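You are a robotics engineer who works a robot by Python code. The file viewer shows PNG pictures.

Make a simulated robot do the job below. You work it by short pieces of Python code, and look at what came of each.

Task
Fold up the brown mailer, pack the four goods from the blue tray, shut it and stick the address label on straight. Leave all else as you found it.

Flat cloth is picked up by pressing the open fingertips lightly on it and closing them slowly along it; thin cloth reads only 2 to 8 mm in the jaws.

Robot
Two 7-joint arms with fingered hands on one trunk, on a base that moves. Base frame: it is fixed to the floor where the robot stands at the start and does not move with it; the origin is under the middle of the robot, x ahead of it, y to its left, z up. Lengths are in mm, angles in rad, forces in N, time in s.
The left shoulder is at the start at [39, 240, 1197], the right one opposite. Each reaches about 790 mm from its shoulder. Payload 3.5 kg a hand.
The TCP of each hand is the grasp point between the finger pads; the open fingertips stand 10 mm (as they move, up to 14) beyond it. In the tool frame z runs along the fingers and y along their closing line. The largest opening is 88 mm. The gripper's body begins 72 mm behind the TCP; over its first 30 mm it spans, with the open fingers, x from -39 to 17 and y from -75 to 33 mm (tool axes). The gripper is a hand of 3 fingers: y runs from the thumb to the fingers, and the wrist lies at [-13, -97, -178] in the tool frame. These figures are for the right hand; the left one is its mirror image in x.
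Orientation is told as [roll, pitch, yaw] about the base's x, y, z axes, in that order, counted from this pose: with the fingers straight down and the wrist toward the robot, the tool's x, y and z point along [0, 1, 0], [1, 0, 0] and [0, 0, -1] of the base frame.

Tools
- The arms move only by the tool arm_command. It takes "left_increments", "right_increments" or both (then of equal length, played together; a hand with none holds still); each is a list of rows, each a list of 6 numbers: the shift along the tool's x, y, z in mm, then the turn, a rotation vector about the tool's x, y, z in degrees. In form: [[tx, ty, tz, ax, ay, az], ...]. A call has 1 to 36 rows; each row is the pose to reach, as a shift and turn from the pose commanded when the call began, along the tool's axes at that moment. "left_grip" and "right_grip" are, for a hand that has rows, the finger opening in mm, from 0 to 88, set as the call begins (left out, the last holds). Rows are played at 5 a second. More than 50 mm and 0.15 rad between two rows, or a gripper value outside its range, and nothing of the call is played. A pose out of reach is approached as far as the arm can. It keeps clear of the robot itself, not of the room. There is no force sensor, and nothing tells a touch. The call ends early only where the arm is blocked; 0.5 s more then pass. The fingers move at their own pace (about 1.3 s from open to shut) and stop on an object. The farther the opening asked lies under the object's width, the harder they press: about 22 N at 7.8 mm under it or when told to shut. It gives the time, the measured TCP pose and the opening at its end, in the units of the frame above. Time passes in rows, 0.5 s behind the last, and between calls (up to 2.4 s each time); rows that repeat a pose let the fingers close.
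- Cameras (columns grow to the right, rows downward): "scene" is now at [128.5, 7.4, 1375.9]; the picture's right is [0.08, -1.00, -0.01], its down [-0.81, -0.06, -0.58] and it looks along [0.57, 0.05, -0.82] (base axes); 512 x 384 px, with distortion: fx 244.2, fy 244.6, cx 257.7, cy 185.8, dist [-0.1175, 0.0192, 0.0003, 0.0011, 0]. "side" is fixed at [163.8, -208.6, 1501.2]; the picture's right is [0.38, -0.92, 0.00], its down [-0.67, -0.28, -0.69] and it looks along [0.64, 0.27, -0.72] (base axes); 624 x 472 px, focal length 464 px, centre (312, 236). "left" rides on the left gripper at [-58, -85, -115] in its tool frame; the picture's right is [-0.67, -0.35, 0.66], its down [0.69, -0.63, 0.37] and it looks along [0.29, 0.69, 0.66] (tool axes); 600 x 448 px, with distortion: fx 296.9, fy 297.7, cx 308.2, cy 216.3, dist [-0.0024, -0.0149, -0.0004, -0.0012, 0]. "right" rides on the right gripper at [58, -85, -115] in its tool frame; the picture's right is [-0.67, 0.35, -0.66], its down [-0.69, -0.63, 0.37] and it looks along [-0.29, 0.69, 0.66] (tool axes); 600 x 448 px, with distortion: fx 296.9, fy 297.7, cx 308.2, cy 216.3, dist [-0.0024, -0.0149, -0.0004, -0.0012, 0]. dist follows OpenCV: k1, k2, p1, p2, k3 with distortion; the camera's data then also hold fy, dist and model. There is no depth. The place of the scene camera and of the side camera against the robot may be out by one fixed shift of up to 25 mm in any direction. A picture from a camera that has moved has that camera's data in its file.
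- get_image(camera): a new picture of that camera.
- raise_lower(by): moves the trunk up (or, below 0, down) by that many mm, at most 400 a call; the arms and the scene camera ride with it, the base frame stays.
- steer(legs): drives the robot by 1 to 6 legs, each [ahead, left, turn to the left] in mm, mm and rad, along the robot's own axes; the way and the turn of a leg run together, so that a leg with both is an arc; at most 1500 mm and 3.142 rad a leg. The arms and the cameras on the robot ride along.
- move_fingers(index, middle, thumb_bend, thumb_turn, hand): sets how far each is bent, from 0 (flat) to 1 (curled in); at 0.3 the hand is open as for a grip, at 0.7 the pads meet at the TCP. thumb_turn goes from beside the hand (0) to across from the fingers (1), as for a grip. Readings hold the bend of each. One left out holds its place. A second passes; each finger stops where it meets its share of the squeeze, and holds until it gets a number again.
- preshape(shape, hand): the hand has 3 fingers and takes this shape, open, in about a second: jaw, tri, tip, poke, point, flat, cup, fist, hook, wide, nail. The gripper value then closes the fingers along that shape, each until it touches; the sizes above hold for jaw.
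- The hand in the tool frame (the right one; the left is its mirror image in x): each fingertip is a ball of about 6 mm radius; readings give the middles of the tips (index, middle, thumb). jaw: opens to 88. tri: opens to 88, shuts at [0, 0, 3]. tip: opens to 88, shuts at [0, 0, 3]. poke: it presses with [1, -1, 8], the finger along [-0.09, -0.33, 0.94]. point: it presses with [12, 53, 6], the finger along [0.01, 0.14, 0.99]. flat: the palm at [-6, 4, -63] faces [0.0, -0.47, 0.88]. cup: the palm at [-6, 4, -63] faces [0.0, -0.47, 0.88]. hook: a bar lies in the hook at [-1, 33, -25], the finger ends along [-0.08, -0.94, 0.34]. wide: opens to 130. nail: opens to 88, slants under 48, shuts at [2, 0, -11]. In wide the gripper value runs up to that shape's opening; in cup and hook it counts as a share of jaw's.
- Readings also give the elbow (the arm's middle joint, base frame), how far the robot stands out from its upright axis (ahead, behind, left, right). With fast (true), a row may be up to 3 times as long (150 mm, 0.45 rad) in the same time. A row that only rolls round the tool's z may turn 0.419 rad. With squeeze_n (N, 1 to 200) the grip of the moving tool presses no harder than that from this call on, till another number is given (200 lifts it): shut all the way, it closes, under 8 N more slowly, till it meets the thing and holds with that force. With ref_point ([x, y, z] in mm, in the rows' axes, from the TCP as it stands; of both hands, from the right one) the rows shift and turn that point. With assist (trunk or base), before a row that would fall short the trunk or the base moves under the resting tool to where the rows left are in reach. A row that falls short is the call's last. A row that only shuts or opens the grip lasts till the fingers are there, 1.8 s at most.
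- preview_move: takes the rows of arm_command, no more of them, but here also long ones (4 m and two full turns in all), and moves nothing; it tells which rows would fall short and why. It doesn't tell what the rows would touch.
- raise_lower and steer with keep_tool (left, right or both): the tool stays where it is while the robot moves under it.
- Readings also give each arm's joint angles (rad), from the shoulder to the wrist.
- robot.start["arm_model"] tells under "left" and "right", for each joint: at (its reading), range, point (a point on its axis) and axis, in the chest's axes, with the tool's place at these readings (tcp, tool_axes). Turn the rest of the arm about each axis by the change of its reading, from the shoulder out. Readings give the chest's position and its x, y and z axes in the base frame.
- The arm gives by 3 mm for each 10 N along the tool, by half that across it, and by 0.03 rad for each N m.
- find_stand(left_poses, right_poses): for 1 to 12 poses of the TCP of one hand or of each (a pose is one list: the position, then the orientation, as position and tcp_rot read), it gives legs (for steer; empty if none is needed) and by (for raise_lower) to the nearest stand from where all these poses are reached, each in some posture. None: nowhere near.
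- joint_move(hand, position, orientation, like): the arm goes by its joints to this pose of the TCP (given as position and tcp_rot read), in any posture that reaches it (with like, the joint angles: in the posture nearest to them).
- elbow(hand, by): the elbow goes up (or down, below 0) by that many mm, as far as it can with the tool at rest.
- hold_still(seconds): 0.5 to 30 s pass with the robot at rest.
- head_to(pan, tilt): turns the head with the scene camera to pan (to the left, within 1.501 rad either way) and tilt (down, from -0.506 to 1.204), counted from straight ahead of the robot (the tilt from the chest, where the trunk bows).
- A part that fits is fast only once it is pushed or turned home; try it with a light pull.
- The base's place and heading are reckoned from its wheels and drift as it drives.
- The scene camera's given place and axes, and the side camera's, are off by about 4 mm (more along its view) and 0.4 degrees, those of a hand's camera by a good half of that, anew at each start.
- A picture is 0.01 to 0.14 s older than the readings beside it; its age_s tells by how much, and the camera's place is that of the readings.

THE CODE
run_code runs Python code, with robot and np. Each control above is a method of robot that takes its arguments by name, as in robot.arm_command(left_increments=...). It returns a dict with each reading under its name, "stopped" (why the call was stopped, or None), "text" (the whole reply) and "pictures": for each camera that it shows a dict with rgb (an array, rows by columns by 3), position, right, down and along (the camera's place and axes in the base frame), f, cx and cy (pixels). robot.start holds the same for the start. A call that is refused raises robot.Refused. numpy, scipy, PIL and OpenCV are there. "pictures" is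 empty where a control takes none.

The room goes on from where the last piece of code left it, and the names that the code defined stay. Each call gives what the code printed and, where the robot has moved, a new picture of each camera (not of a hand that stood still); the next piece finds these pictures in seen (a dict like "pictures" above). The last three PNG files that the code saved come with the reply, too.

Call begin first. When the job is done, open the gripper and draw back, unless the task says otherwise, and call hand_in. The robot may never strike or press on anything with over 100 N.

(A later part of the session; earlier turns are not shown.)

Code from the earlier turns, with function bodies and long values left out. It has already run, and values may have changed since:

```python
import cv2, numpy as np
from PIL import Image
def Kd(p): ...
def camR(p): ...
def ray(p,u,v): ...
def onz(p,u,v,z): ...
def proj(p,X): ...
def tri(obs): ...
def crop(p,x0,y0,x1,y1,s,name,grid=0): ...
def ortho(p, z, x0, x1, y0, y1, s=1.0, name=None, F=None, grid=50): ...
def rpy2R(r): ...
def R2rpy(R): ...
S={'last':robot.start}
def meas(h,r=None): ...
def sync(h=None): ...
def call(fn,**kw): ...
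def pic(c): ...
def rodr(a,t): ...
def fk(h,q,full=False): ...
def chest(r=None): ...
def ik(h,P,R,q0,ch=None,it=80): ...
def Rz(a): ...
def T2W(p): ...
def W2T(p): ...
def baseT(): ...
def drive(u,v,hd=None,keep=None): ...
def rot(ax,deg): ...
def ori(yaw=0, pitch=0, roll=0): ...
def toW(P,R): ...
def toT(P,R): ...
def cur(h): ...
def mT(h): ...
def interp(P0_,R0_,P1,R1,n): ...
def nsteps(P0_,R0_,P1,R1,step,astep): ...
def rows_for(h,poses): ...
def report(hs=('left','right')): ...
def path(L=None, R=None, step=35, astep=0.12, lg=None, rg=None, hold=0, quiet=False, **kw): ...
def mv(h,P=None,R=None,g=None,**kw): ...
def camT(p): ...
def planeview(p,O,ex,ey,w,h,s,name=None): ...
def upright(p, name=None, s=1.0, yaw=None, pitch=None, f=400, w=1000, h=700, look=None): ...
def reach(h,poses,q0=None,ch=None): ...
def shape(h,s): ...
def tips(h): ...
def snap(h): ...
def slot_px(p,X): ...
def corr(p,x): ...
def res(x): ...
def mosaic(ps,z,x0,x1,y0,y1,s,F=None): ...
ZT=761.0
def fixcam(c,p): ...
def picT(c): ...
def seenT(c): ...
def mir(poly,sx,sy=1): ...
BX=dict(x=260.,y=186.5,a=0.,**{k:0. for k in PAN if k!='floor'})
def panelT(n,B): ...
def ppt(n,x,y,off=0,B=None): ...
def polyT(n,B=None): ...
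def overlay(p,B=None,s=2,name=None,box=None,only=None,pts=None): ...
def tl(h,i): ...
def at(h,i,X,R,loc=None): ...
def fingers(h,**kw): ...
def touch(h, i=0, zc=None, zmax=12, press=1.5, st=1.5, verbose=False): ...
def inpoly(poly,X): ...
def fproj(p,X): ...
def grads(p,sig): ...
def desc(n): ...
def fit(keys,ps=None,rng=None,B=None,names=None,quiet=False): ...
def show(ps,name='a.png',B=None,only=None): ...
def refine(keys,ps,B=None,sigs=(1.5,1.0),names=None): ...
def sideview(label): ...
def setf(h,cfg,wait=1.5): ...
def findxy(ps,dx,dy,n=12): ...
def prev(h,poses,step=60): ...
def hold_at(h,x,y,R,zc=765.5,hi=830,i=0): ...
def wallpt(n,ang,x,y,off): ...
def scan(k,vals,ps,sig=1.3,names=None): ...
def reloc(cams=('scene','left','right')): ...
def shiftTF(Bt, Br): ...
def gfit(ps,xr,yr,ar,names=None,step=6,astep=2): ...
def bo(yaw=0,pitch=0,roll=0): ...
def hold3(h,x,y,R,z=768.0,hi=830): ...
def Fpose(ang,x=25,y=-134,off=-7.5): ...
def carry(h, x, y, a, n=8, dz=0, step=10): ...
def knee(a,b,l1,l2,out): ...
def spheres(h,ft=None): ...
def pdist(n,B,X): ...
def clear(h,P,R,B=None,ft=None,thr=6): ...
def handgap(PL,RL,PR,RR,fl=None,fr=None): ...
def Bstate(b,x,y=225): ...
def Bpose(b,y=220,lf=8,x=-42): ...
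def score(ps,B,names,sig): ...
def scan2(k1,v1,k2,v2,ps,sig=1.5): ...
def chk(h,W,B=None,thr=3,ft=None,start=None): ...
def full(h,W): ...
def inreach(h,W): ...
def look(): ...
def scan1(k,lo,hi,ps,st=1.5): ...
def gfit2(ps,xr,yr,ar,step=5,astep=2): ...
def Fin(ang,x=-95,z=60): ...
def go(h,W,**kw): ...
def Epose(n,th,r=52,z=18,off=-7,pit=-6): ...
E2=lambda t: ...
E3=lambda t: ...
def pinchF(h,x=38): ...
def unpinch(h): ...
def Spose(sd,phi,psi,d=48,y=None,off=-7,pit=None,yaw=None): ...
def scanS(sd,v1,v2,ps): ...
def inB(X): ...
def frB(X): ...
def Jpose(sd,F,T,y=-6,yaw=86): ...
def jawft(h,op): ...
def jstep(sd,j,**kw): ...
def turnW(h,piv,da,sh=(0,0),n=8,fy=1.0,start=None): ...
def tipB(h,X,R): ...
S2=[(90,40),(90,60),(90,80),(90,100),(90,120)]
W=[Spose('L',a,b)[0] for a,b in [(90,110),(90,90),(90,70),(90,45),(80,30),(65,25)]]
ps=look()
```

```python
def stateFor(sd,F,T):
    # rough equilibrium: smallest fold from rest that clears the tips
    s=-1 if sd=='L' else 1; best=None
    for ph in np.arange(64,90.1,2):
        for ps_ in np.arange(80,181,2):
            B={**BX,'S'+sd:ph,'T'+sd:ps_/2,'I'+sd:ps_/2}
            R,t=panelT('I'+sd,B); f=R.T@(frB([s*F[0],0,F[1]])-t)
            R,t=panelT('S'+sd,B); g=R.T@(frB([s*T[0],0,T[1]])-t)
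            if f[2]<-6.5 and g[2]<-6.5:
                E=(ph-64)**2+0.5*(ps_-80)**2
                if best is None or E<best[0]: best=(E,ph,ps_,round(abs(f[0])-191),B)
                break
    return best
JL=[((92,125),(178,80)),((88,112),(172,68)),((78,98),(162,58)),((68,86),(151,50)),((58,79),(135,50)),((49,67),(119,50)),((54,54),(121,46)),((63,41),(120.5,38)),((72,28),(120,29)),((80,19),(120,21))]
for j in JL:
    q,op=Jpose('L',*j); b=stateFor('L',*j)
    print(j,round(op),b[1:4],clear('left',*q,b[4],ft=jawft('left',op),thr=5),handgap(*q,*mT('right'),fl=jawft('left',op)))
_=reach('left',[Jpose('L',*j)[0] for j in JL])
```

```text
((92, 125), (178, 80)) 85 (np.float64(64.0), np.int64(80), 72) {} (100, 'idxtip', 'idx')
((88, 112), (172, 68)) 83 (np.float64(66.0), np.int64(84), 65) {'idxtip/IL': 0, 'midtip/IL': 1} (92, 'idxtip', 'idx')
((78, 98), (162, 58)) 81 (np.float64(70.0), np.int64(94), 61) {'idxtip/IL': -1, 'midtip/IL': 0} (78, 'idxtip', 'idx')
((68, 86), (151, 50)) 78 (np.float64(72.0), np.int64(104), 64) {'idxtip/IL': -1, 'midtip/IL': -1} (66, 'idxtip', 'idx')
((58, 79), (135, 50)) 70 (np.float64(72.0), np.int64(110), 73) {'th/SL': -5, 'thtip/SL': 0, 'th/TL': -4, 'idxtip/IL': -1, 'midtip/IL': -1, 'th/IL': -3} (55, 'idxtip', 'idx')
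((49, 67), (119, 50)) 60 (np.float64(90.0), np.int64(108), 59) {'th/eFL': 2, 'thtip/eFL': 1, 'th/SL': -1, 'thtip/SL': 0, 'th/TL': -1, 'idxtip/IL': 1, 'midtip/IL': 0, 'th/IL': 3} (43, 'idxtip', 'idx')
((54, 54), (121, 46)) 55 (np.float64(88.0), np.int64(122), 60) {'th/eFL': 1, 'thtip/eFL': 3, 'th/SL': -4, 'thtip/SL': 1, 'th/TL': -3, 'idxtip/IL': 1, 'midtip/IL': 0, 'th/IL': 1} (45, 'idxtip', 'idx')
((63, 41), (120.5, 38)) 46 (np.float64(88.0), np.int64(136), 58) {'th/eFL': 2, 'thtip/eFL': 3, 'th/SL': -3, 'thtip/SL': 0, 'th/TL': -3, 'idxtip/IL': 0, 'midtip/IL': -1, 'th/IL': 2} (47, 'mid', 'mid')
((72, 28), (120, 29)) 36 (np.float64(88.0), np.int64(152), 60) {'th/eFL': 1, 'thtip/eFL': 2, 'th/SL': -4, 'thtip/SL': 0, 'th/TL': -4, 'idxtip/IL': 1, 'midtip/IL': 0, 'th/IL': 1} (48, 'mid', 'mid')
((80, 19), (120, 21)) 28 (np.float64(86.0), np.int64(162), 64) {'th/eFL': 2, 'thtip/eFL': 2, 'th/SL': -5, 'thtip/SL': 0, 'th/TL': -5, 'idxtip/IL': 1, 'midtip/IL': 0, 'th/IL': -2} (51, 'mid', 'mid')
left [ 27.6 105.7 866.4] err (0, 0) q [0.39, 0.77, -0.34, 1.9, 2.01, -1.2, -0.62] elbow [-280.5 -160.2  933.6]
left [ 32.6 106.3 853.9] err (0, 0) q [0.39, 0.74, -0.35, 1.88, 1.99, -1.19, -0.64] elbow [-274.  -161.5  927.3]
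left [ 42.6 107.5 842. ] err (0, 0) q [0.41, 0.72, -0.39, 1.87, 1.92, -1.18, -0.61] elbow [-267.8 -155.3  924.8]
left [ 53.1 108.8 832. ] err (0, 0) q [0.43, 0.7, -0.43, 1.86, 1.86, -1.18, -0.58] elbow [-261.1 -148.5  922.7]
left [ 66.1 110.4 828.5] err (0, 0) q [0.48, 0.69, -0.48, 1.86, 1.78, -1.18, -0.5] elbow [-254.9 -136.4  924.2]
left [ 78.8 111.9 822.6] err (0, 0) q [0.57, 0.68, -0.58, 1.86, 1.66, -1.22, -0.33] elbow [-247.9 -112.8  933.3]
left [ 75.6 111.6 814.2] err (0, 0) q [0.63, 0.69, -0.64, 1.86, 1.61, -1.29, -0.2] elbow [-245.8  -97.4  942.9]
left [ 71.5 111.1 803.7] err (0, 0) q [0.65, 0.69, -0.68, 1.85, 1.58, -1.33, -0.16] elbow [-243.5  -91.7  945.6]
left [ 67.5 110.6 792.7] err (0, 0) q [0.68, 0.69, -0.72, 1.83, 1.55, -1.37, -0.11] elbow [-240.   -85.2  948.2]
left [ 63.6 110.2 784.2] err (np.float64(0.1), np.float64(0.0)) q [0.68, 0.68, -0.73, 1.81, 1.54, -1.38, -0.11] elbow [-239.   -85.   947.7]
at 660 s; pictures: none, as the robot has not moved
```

```python
q,op=Jpose('L',*JL[0])
P,R=cur('left')
go('left',[(P+[-25,0,70],R)],quiet=True)
shape('left','jaw'); mv('left',g=85,hold=4,squeeze_n=200,quiet=True)
go('left',[(q[0]+[-10,0,50],q[1]),q],step=15)
for j in JL[1:4]: jstep('L',j)
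ps=look(); scanS('L',np.arange(60,92,3),np.arange(70,130,5),ps); refine(['x','y','a'],ps); show(ps)
```

```text
L tcp [ 28.4 106.3 867.2] err [0.8 0.6 0.8] aerr 0.2 grip 79.7 tips [[72.9, 109.6, 888.4], [70.6, 123.9, 886.7], [-13.6, 98.1, 842.4]]
83 81.1 [[-86.0, -8.0, 115.0], [-87.0, 6.0, 114.0], [-172.0, -9.0, 71.0]] err [0.8 0.5 2.3]
81 78.5 [[-77.0, -7.0, 99.0], [-78.0, 7.0, 99.0], [-162.0, -8.0, 59.0]] err [1.5 0.9 1.6]
78 80.3 [[-67.0, -8.0, 86.0], [-67.0, 7.0, 87.0], [-149.0, -8.0, 51.0]] err [0.8 0.9 1.9]
[(120, 69.0, 105.0), (109, 72.0, 105.0), (107, 69.0, 100.0), (100, 69.0, 110.0), (95, 72.0, 100.0)]
{'x': 162.1, 'y': 128.1, 'a': 6.9} 624
at 669 s; pictures: scene, left, side, a.png
```

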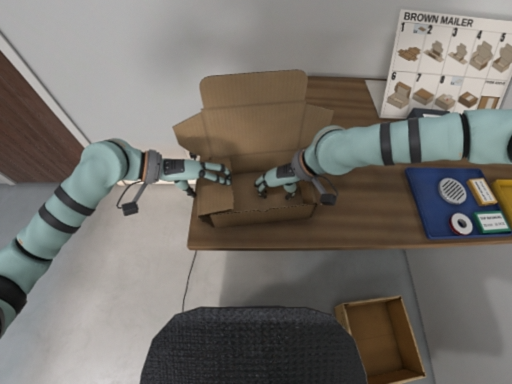

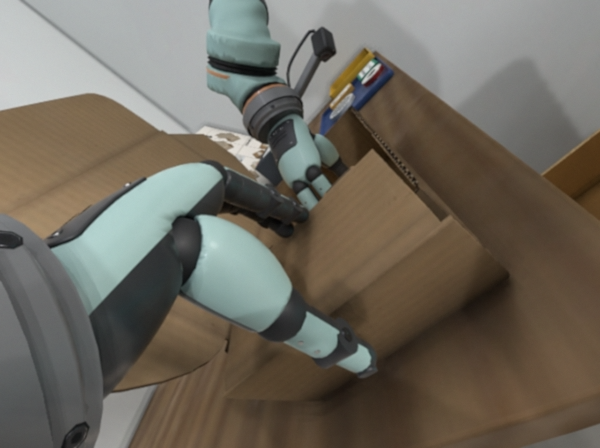

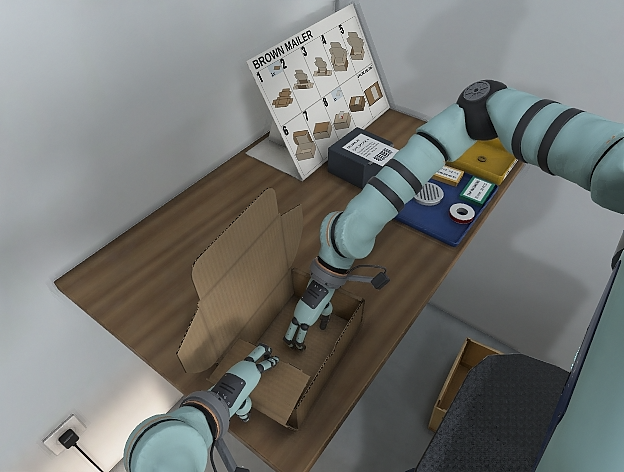

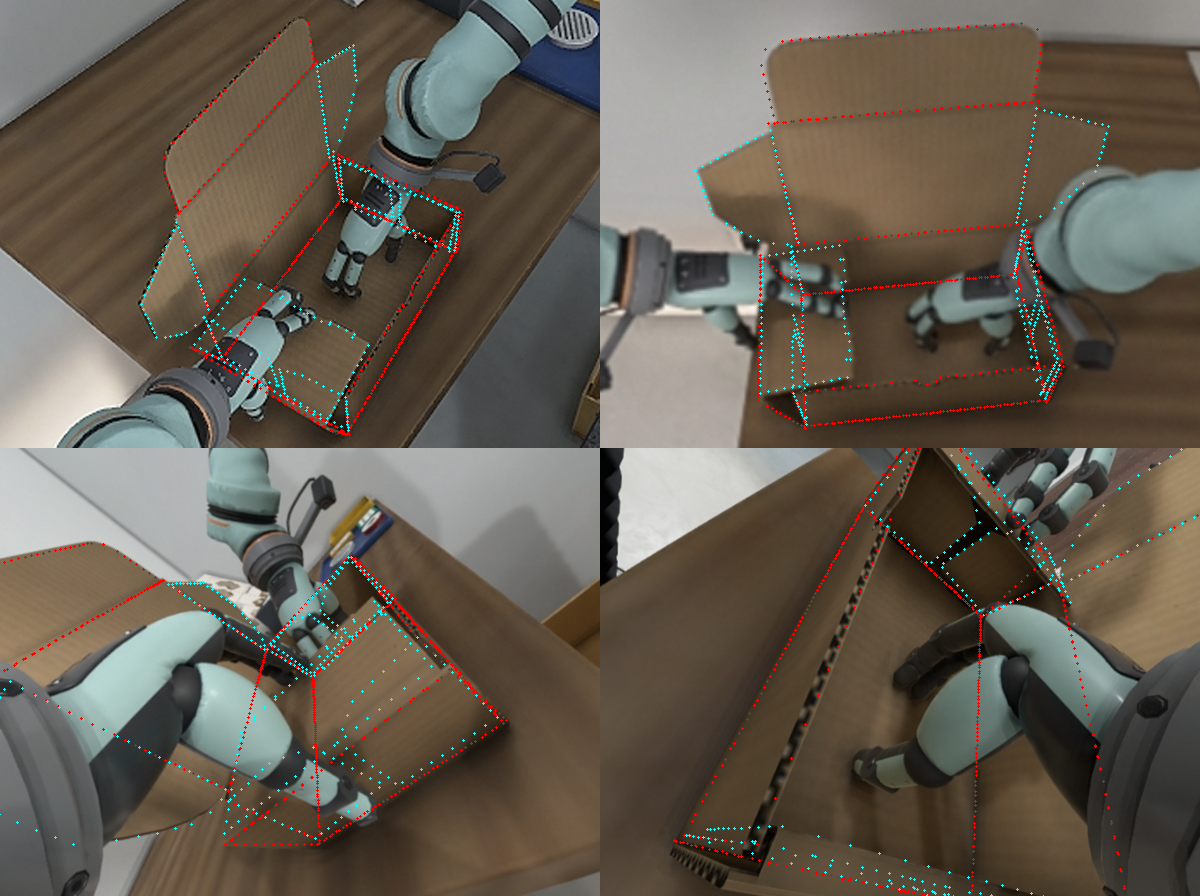

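```python
for j in [((63,81),(136,50)),((54,70),(120,50)),((57,56),(120,46))]: jstep('L',j)
ps=look(); scanS('L',np.arange(80,96,2),np.arange(90,150,5),ps); refine(['x','y','a'],ps); show(ps)
```

```text
67 63.9 [[-63.0, -8.0, 79.0], [-66.0, 5.0, 81.0], [-124.0, -7.0, 55.0]] err [0.9 0.3 2.1]
57 56.4 [[-53.0, -8.0, 71.0], [-53.0, 5.0, 72.0], [-121.0, -9.0, 52.0]] err [ 0.6 -0.3  2.1]
52 45.4 [[-62.0, -8.0, 57.0], [-60.0, 7.0, 58.0], [-118.0, -7.0, 49.0]] err [-0.5  1.6  2.5]
[(91, 88.0, 105.0), (86, 90.0, 105.0), (86, 88.0, 110.0), (84, 90.0, 100.0), (84, 88.0, 115.0)]
{'x': 163.1, 'y': 128.7, 'a': 6.9} 516
at 672 s; pictures: scene, left, side, a.png
```

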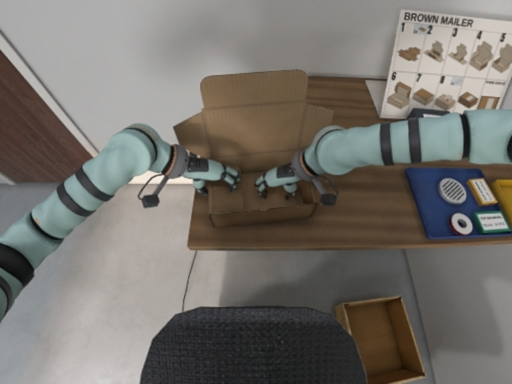

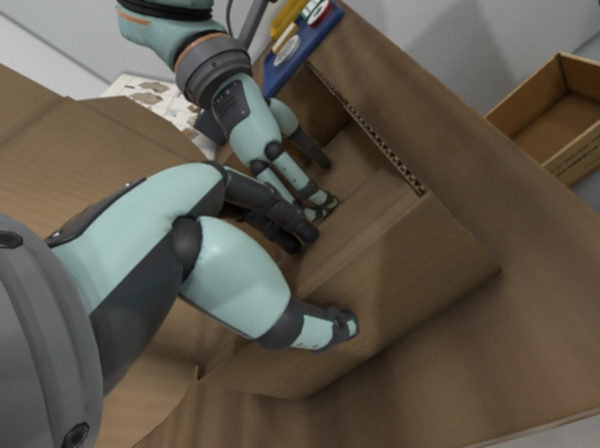

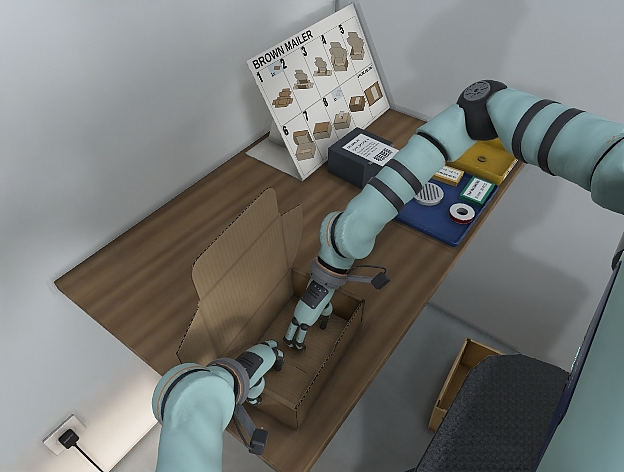

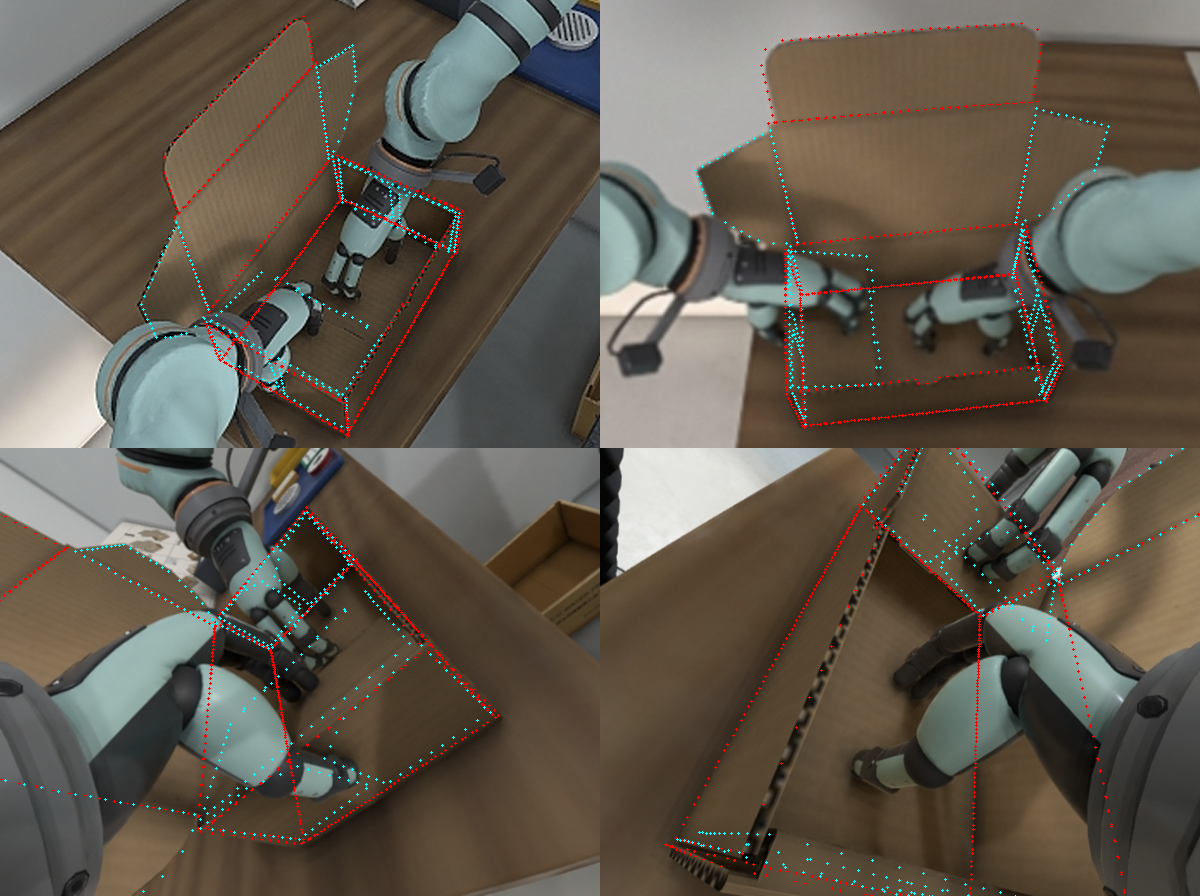

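```python
for j in [((61,42),(121,38)),((69,29),(121,29)),((78,19),(121,21))]: jstep('L',j,hold=3)
ps=look()
Image.fromarray(np.hstack([cv2.resize(ps[2]['rgb'][100:400,120:470],None,fx=2.5,fy=2.5,interpolation=cv2.INTER_CUBIC),cv2.resize(ps[3]['rgb'][0:250,230:500],None,fx=3,fy=3,interpolation=cv2.INTER_CUBIC)])).save('a.png')
```

```text
48 47.5 [[-61.0, -7.0, 44.0], [-60.0, 7.0, 44.0], [-120.0, -8.0, 41.0]] err [1.5 1.3 2.6]
40 37.7 [[-72.0, -7.0, 31.0], [-72.0, 8.0, 31.0], [-121.0, -5.0, 31.0]] err [-0.5  2.6  2.1]
31 28.9 [[-77.0, -8.0, 18.0], [-77.0, 7.0, 19.0], [-122.0, -6.0, 22.0]] err [0.9 2.1 1.4]
at 677 s; pictures: scene, left, side, a.png
```

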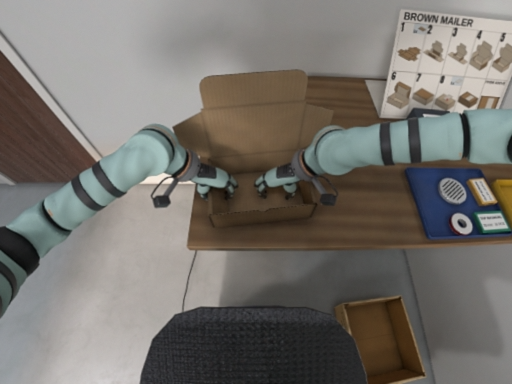

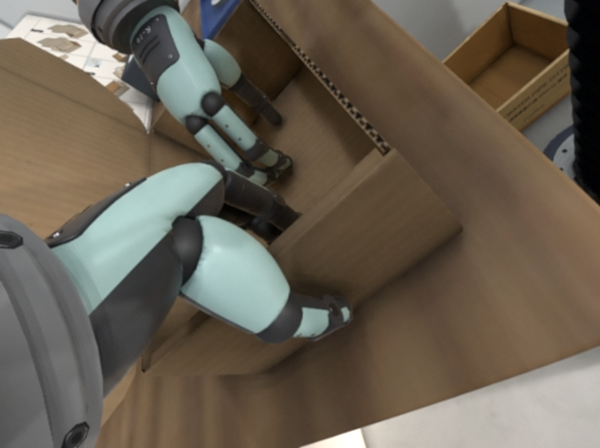

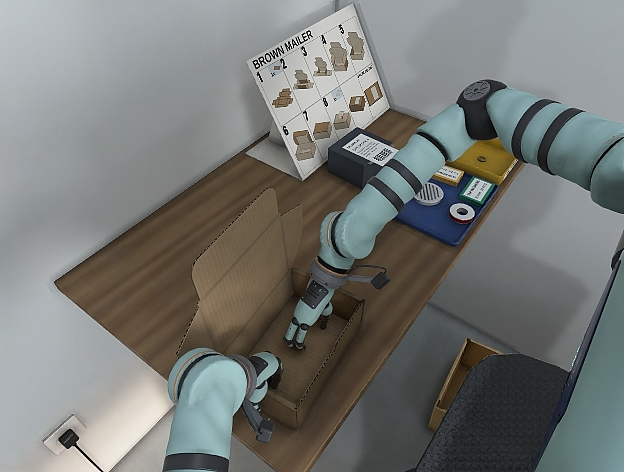

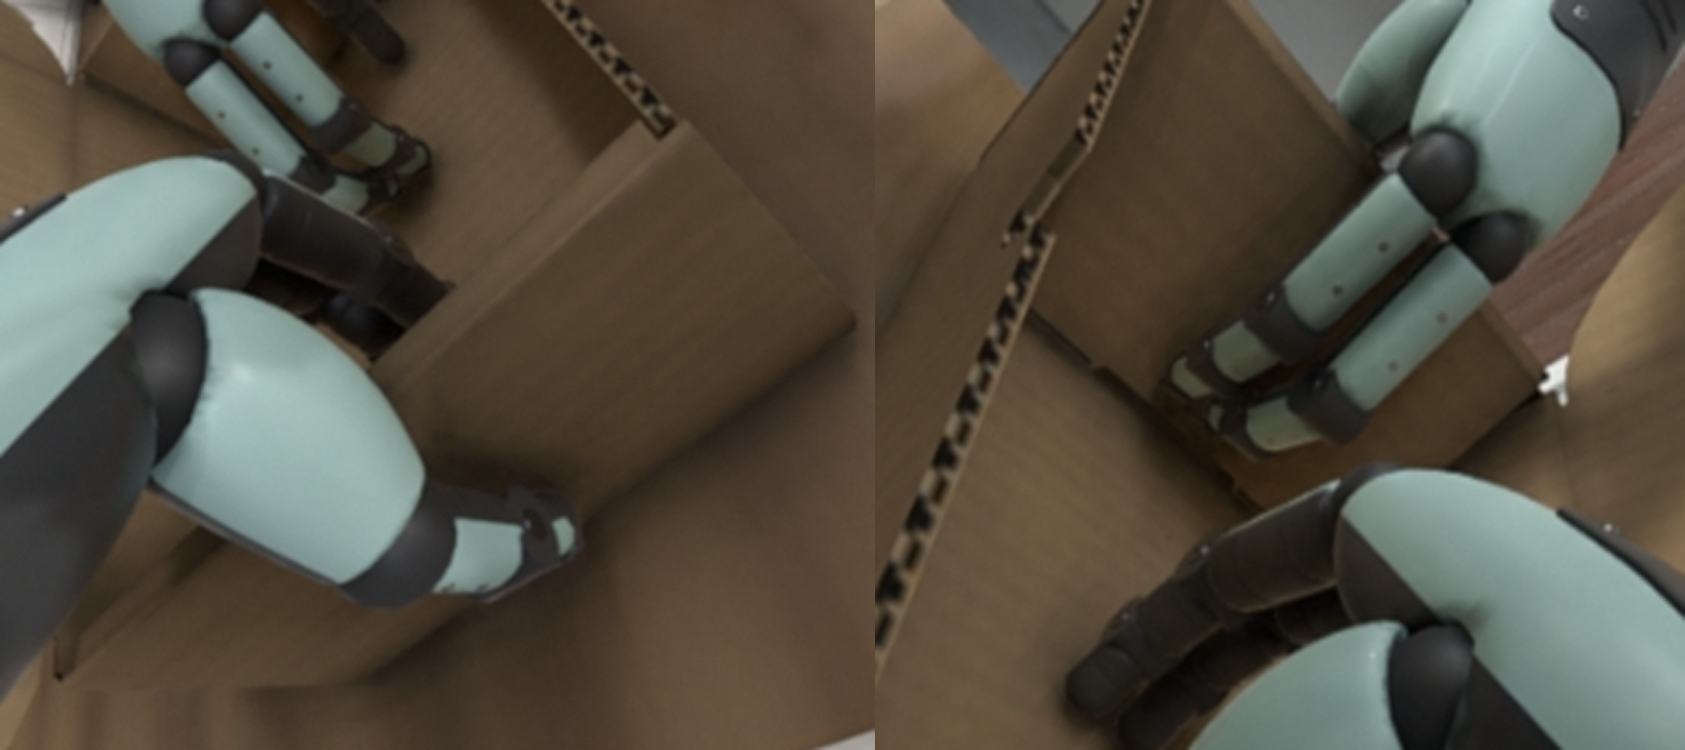

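```python
jstep('L',((88,17),(117,19)),hold=4)
jstep('L',((94,17),(116,19)),hold=6)
jstep('L',((100,18),(116,19)),hold=6)
print(S['last']['left_bend'],S['last']['left_fingertips'])
ps=look()
Image.fromarray(np.hstack([cv2.resize(ps[2]['rgb'][100:400,120:470],None,fx=2.5,fy=2.5,interpolation=cv2.INTER_CUBIC),cv2.resize(ps[3]['rgb'][0:250,230:500],None,fx=3,fy=3,interpolation=cv2.INTER_CUBIC)])).save('a.png')
```

```text
17 22.1 [[-87.0, -8.0, 19.0], [-86.0, 8.0, 21.0], [-119.0, -5.0, 22.0]] err [0.2 2.1 2.5]
10 17.2 [[-93.0, -7.0, 20.0], [-92.0, 6.0, 19.0], [-117.0, -5.0, 22.0]] err [0.7 1.8 1.8]
4 11.0 [[-101.0, -9.0, 19.0], [-100.0, 6.0, 20.0], [-118.0, -5.0, 21.0]] err [-0.9  2.   0.9]
[0.7, 0.69, 0.64, 1.0] [[-5.3, 7.5, 2.5], [9.5, 9.1, 1.1], [0.0, -9.1, 1.2]]
at 682 s; pictures: scene, left, side, a.png
```

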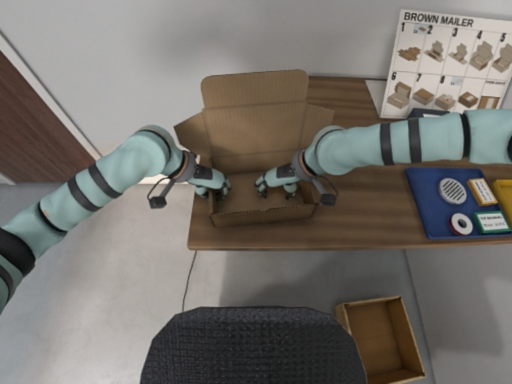

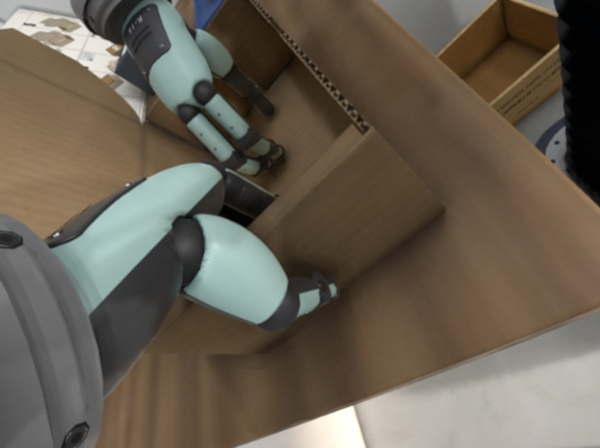

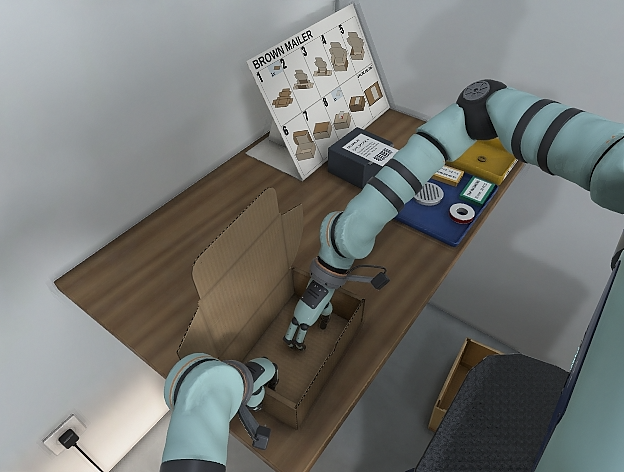

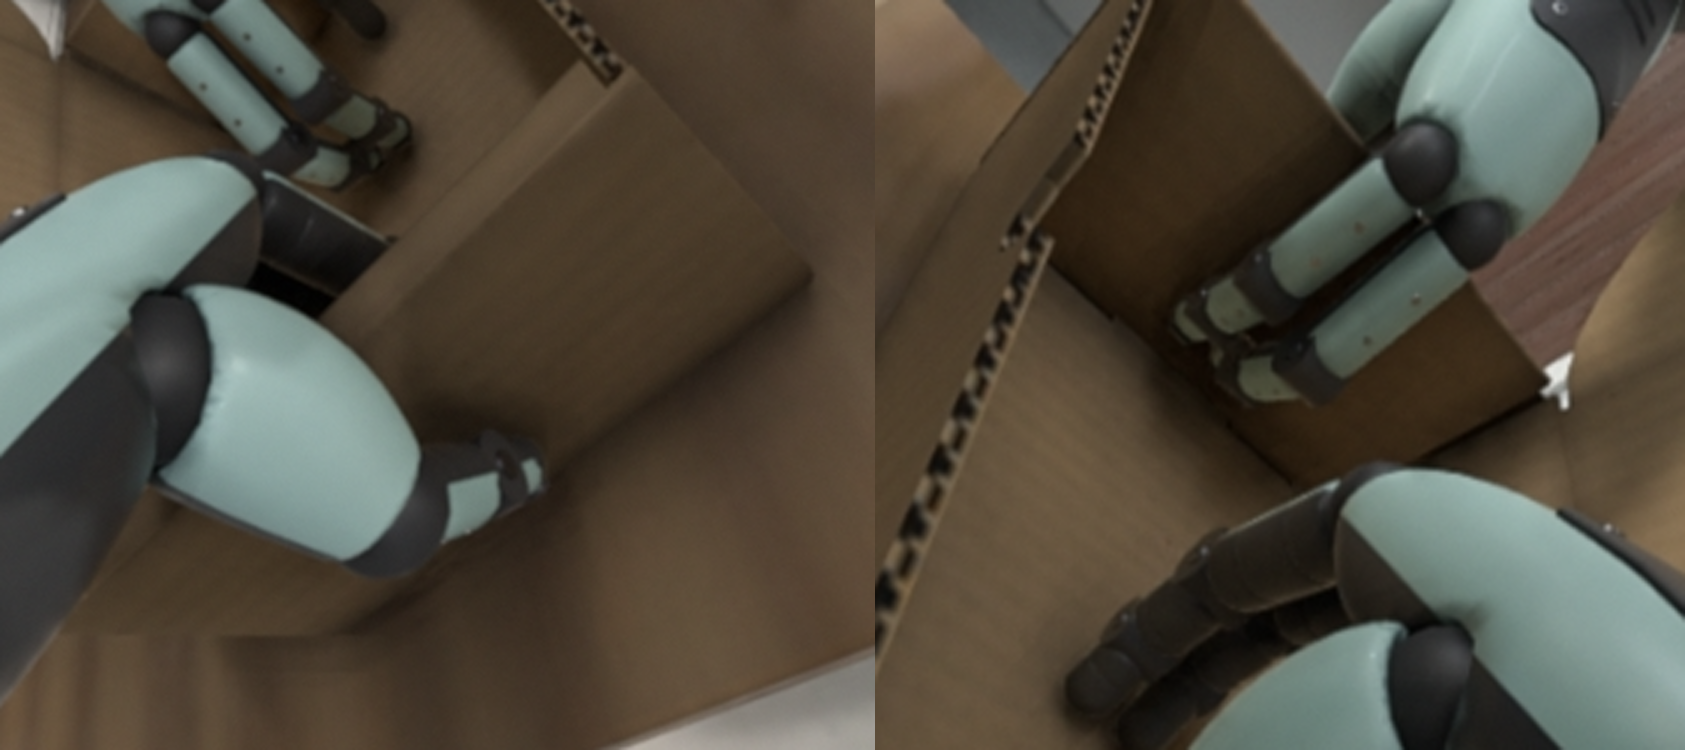

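```python
mv('left',g=0,hold=8)
print(S['last']['left_bend'],S['last']['left_fingertips'])
p0=picT('right')
jstep('L',((80,20),(126,22)),hold=8)
ps=look()
Image.fromarray(np.hstack([cv2.resize(q['rgb'][60:200,250:410],None,fx=5,fy=5,interpolation=cv2.INTER_CUBIC) for q in (p0,ps[3])])).save('a.png')
```

```text
L tcp [ 55.9 112.3 783.7] err [-0.9  2.6  1. ] aerr 0.4 grip 9.8 tips [[63.0, 107.6, 781.3], [61.7, 122.7, 781.9], [47.7, 109.3, 783.6]]
[0.7, 0.7, 0.65, 1.0] [[-6.0, 6.2, 2.0], [9.1, 7.8, 1.3], [-1.3, -8.6, 0.7]]
34 35.6 [[-79.0, -8.0, 21.0], [-80.0, 6.0, 22.0], [-125.0, -6.0, 24.0]] err [0.7 1.5 1.7]
at 686 s; pictures: scene, left, side, a.png
```

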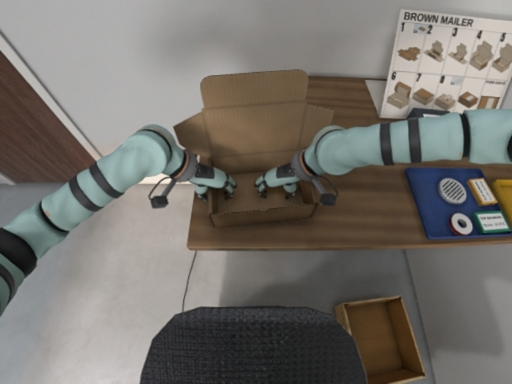

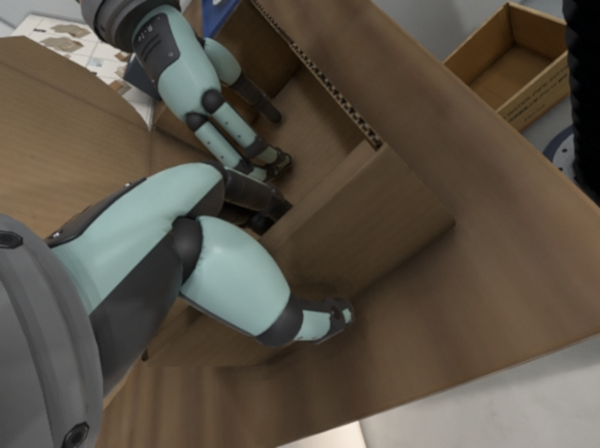

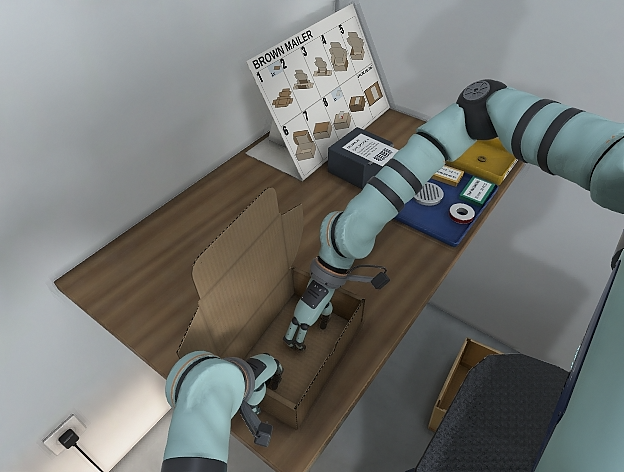

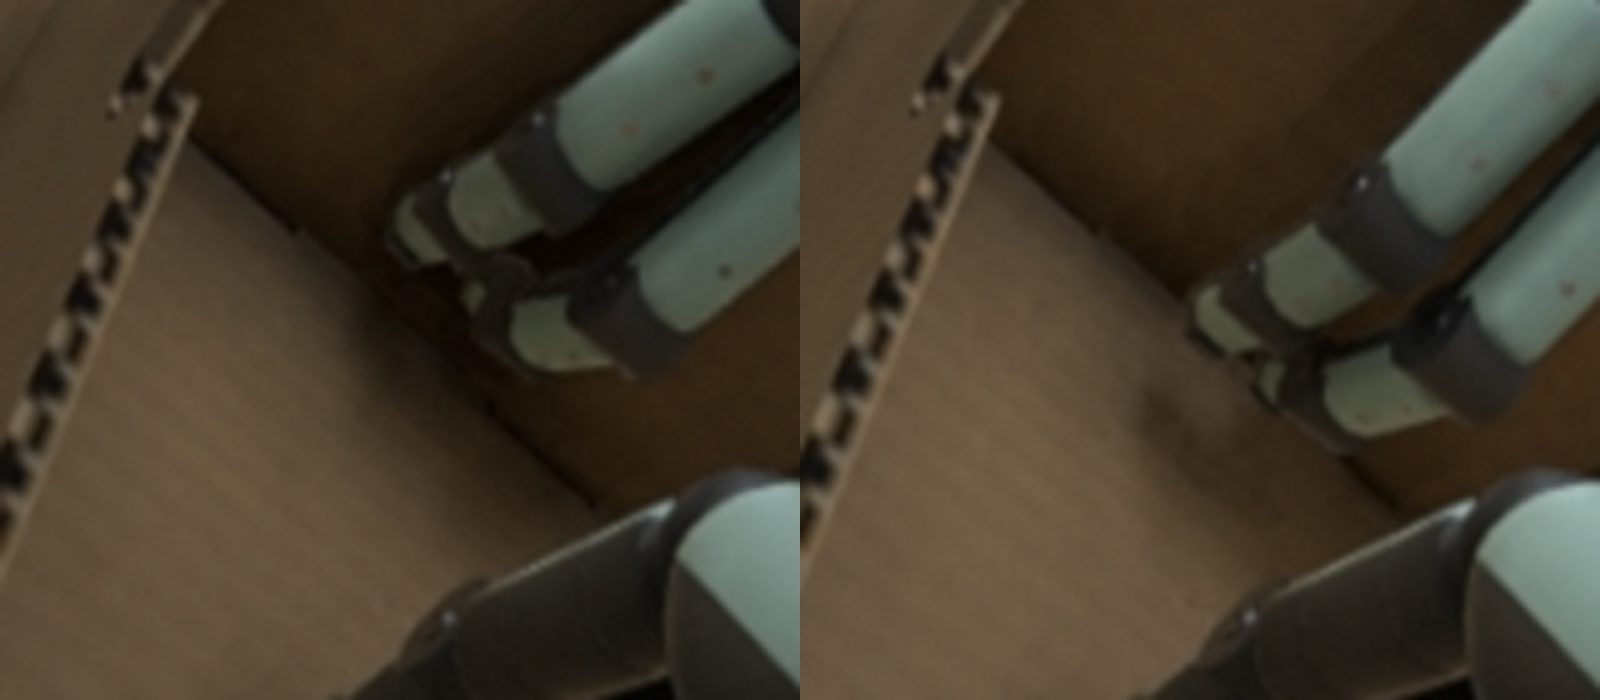

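```python
BX.update(SL=90,TL=90,IL=90)
P,R=cur('left'); path(L=[(P+[0,0,75],R)],step=12,quiet=True)
go('left',[(np.array([-20,40,900]),bo(-60,10,0))],quiet=True)
P,R=cur('right'); path(R=[(P+[0,0,20],R)],step=8,quiet=True)
go('right',[(P+[0,0,130],R),(np.array([380,90,920]),ori(45,0,0))],quiet=True)
ps=look(); refine(['x','y','a'],ps); refine(['F','B','lid','dL','dR','tuck'],ps); show(ps)
ortho(ps[0],ZT+20,540,900,-20,260,s=3,name='b.png')
```

```text
{'x': 163.2, 'y': 129.1, 'a': 6.7} 949
{'F': 90.4, 'B': 83.8, 'lid': 2.9, 'dL': 12.4, 'dR': 2.2, 'tuck': 1.8} 966
at 693 s; pictures: scene, right, left, side, a.png, b.png
```

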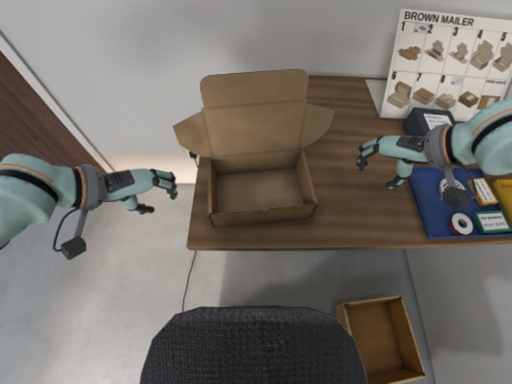

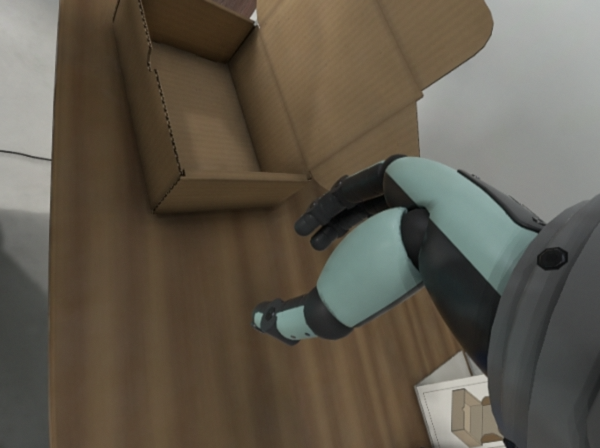

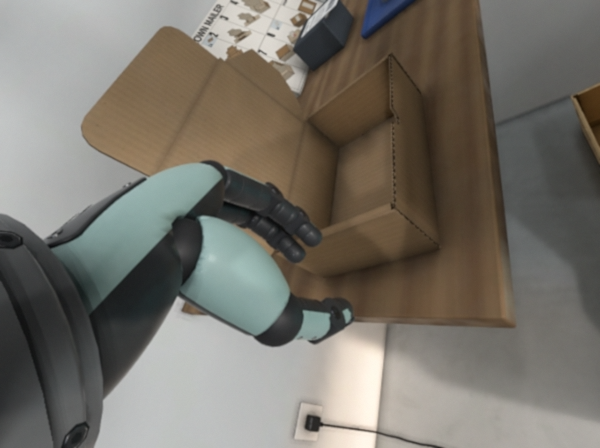

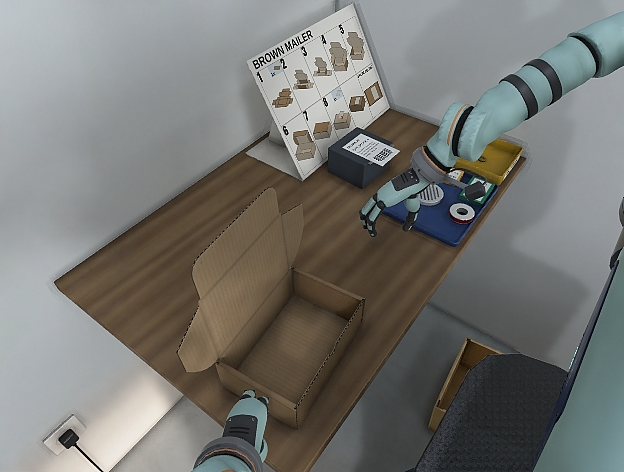

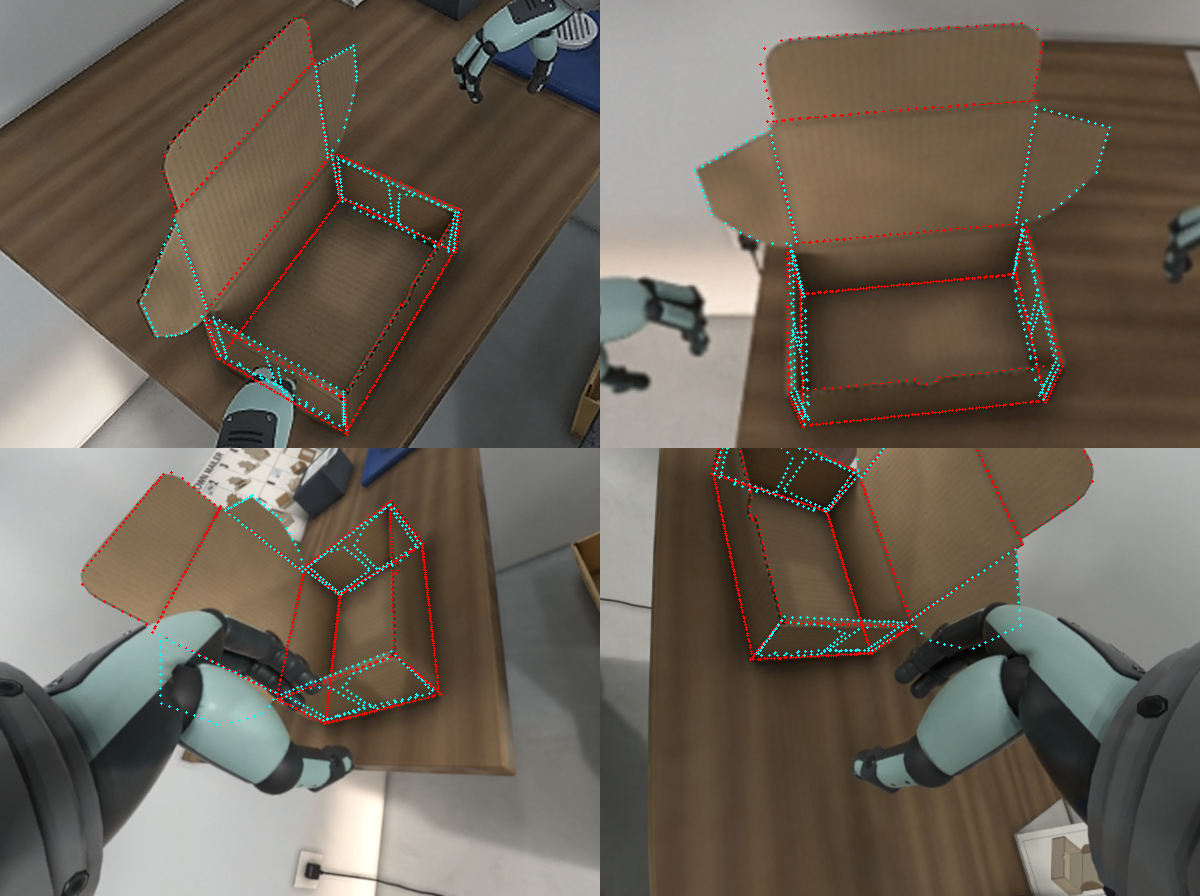

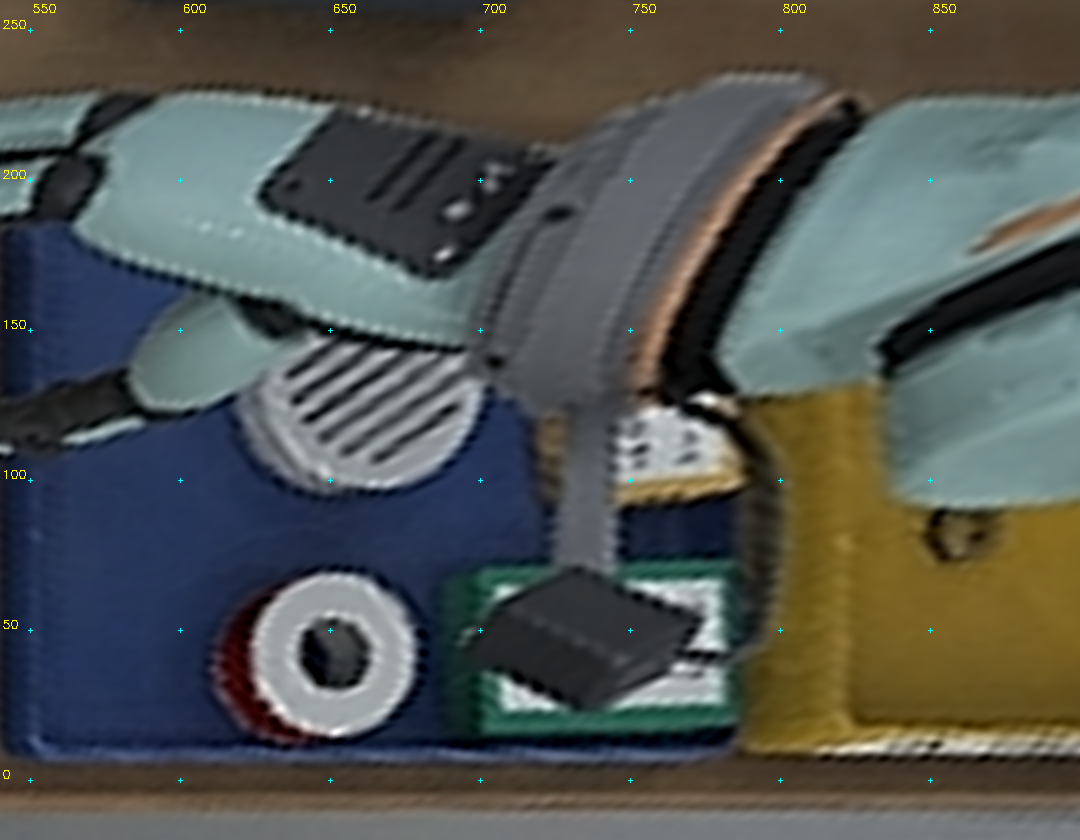

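```python
go('right',[(np.array([560,120,900]),ori(10,-10,0))],quiet=True)
V1=look()
go('right',[(np.array([760,90,900]),ori(20,-15,0))],quiet=True)
V2=look()
Image.fromarray(np.hstack([V1[3]['rgb'],V2[3]['rgb']])).save('a.png')
print(S['last']['right_joint angles'])
```

```text
[1.374, 1.813, -1.833, 1.34, 2.63, -0.923, -0.651]
at 696 s; pictures: scene, right, side, a.png
```

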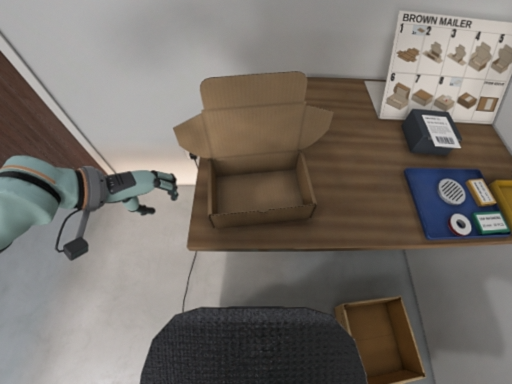

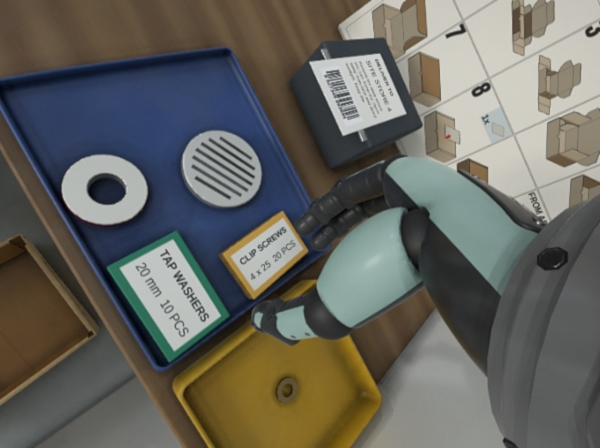

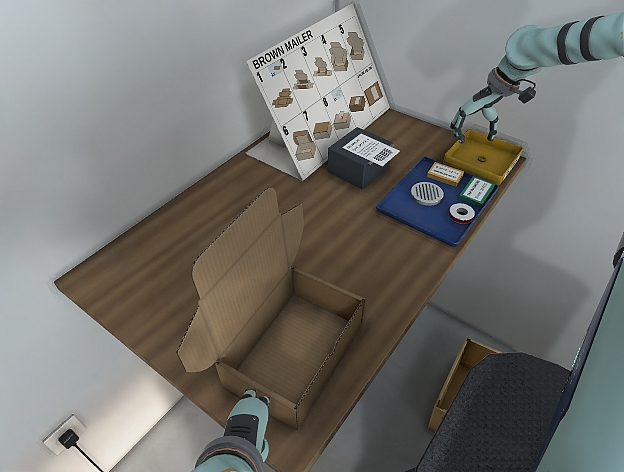

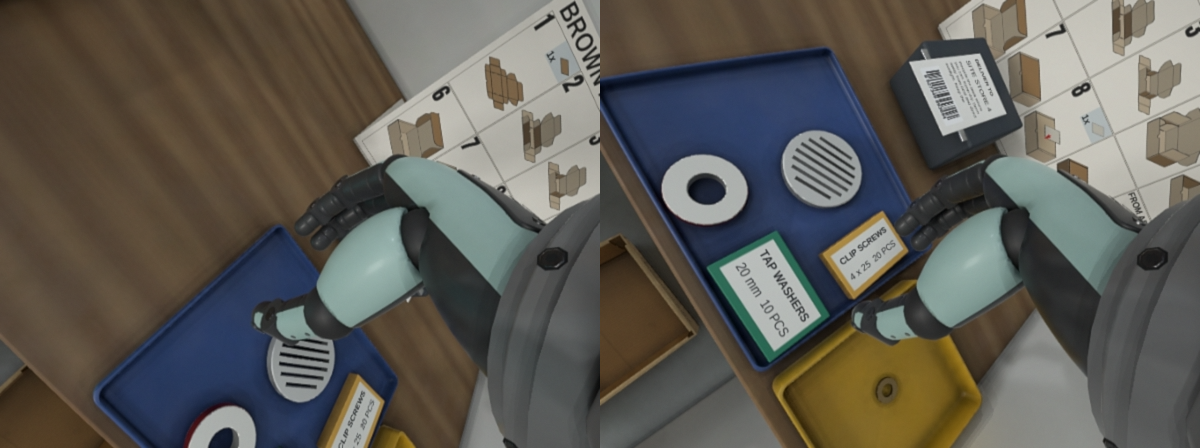

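```python
go('right',[(np.array([680,150,885]),ori(15,-15,0))],quiet=True)
V3=look()
crop(V2[3],40,110,330,380,4,'a.png',grid=20)
crop(V3[3],40,150,400,448,3.5,'b.png',grid=20)
crop(V2[0],400,150,510,235,10,'c.png',grid=10)
```

```text
at 698 s; pictures: scene, right, side, a.png, b.png, c.png
```

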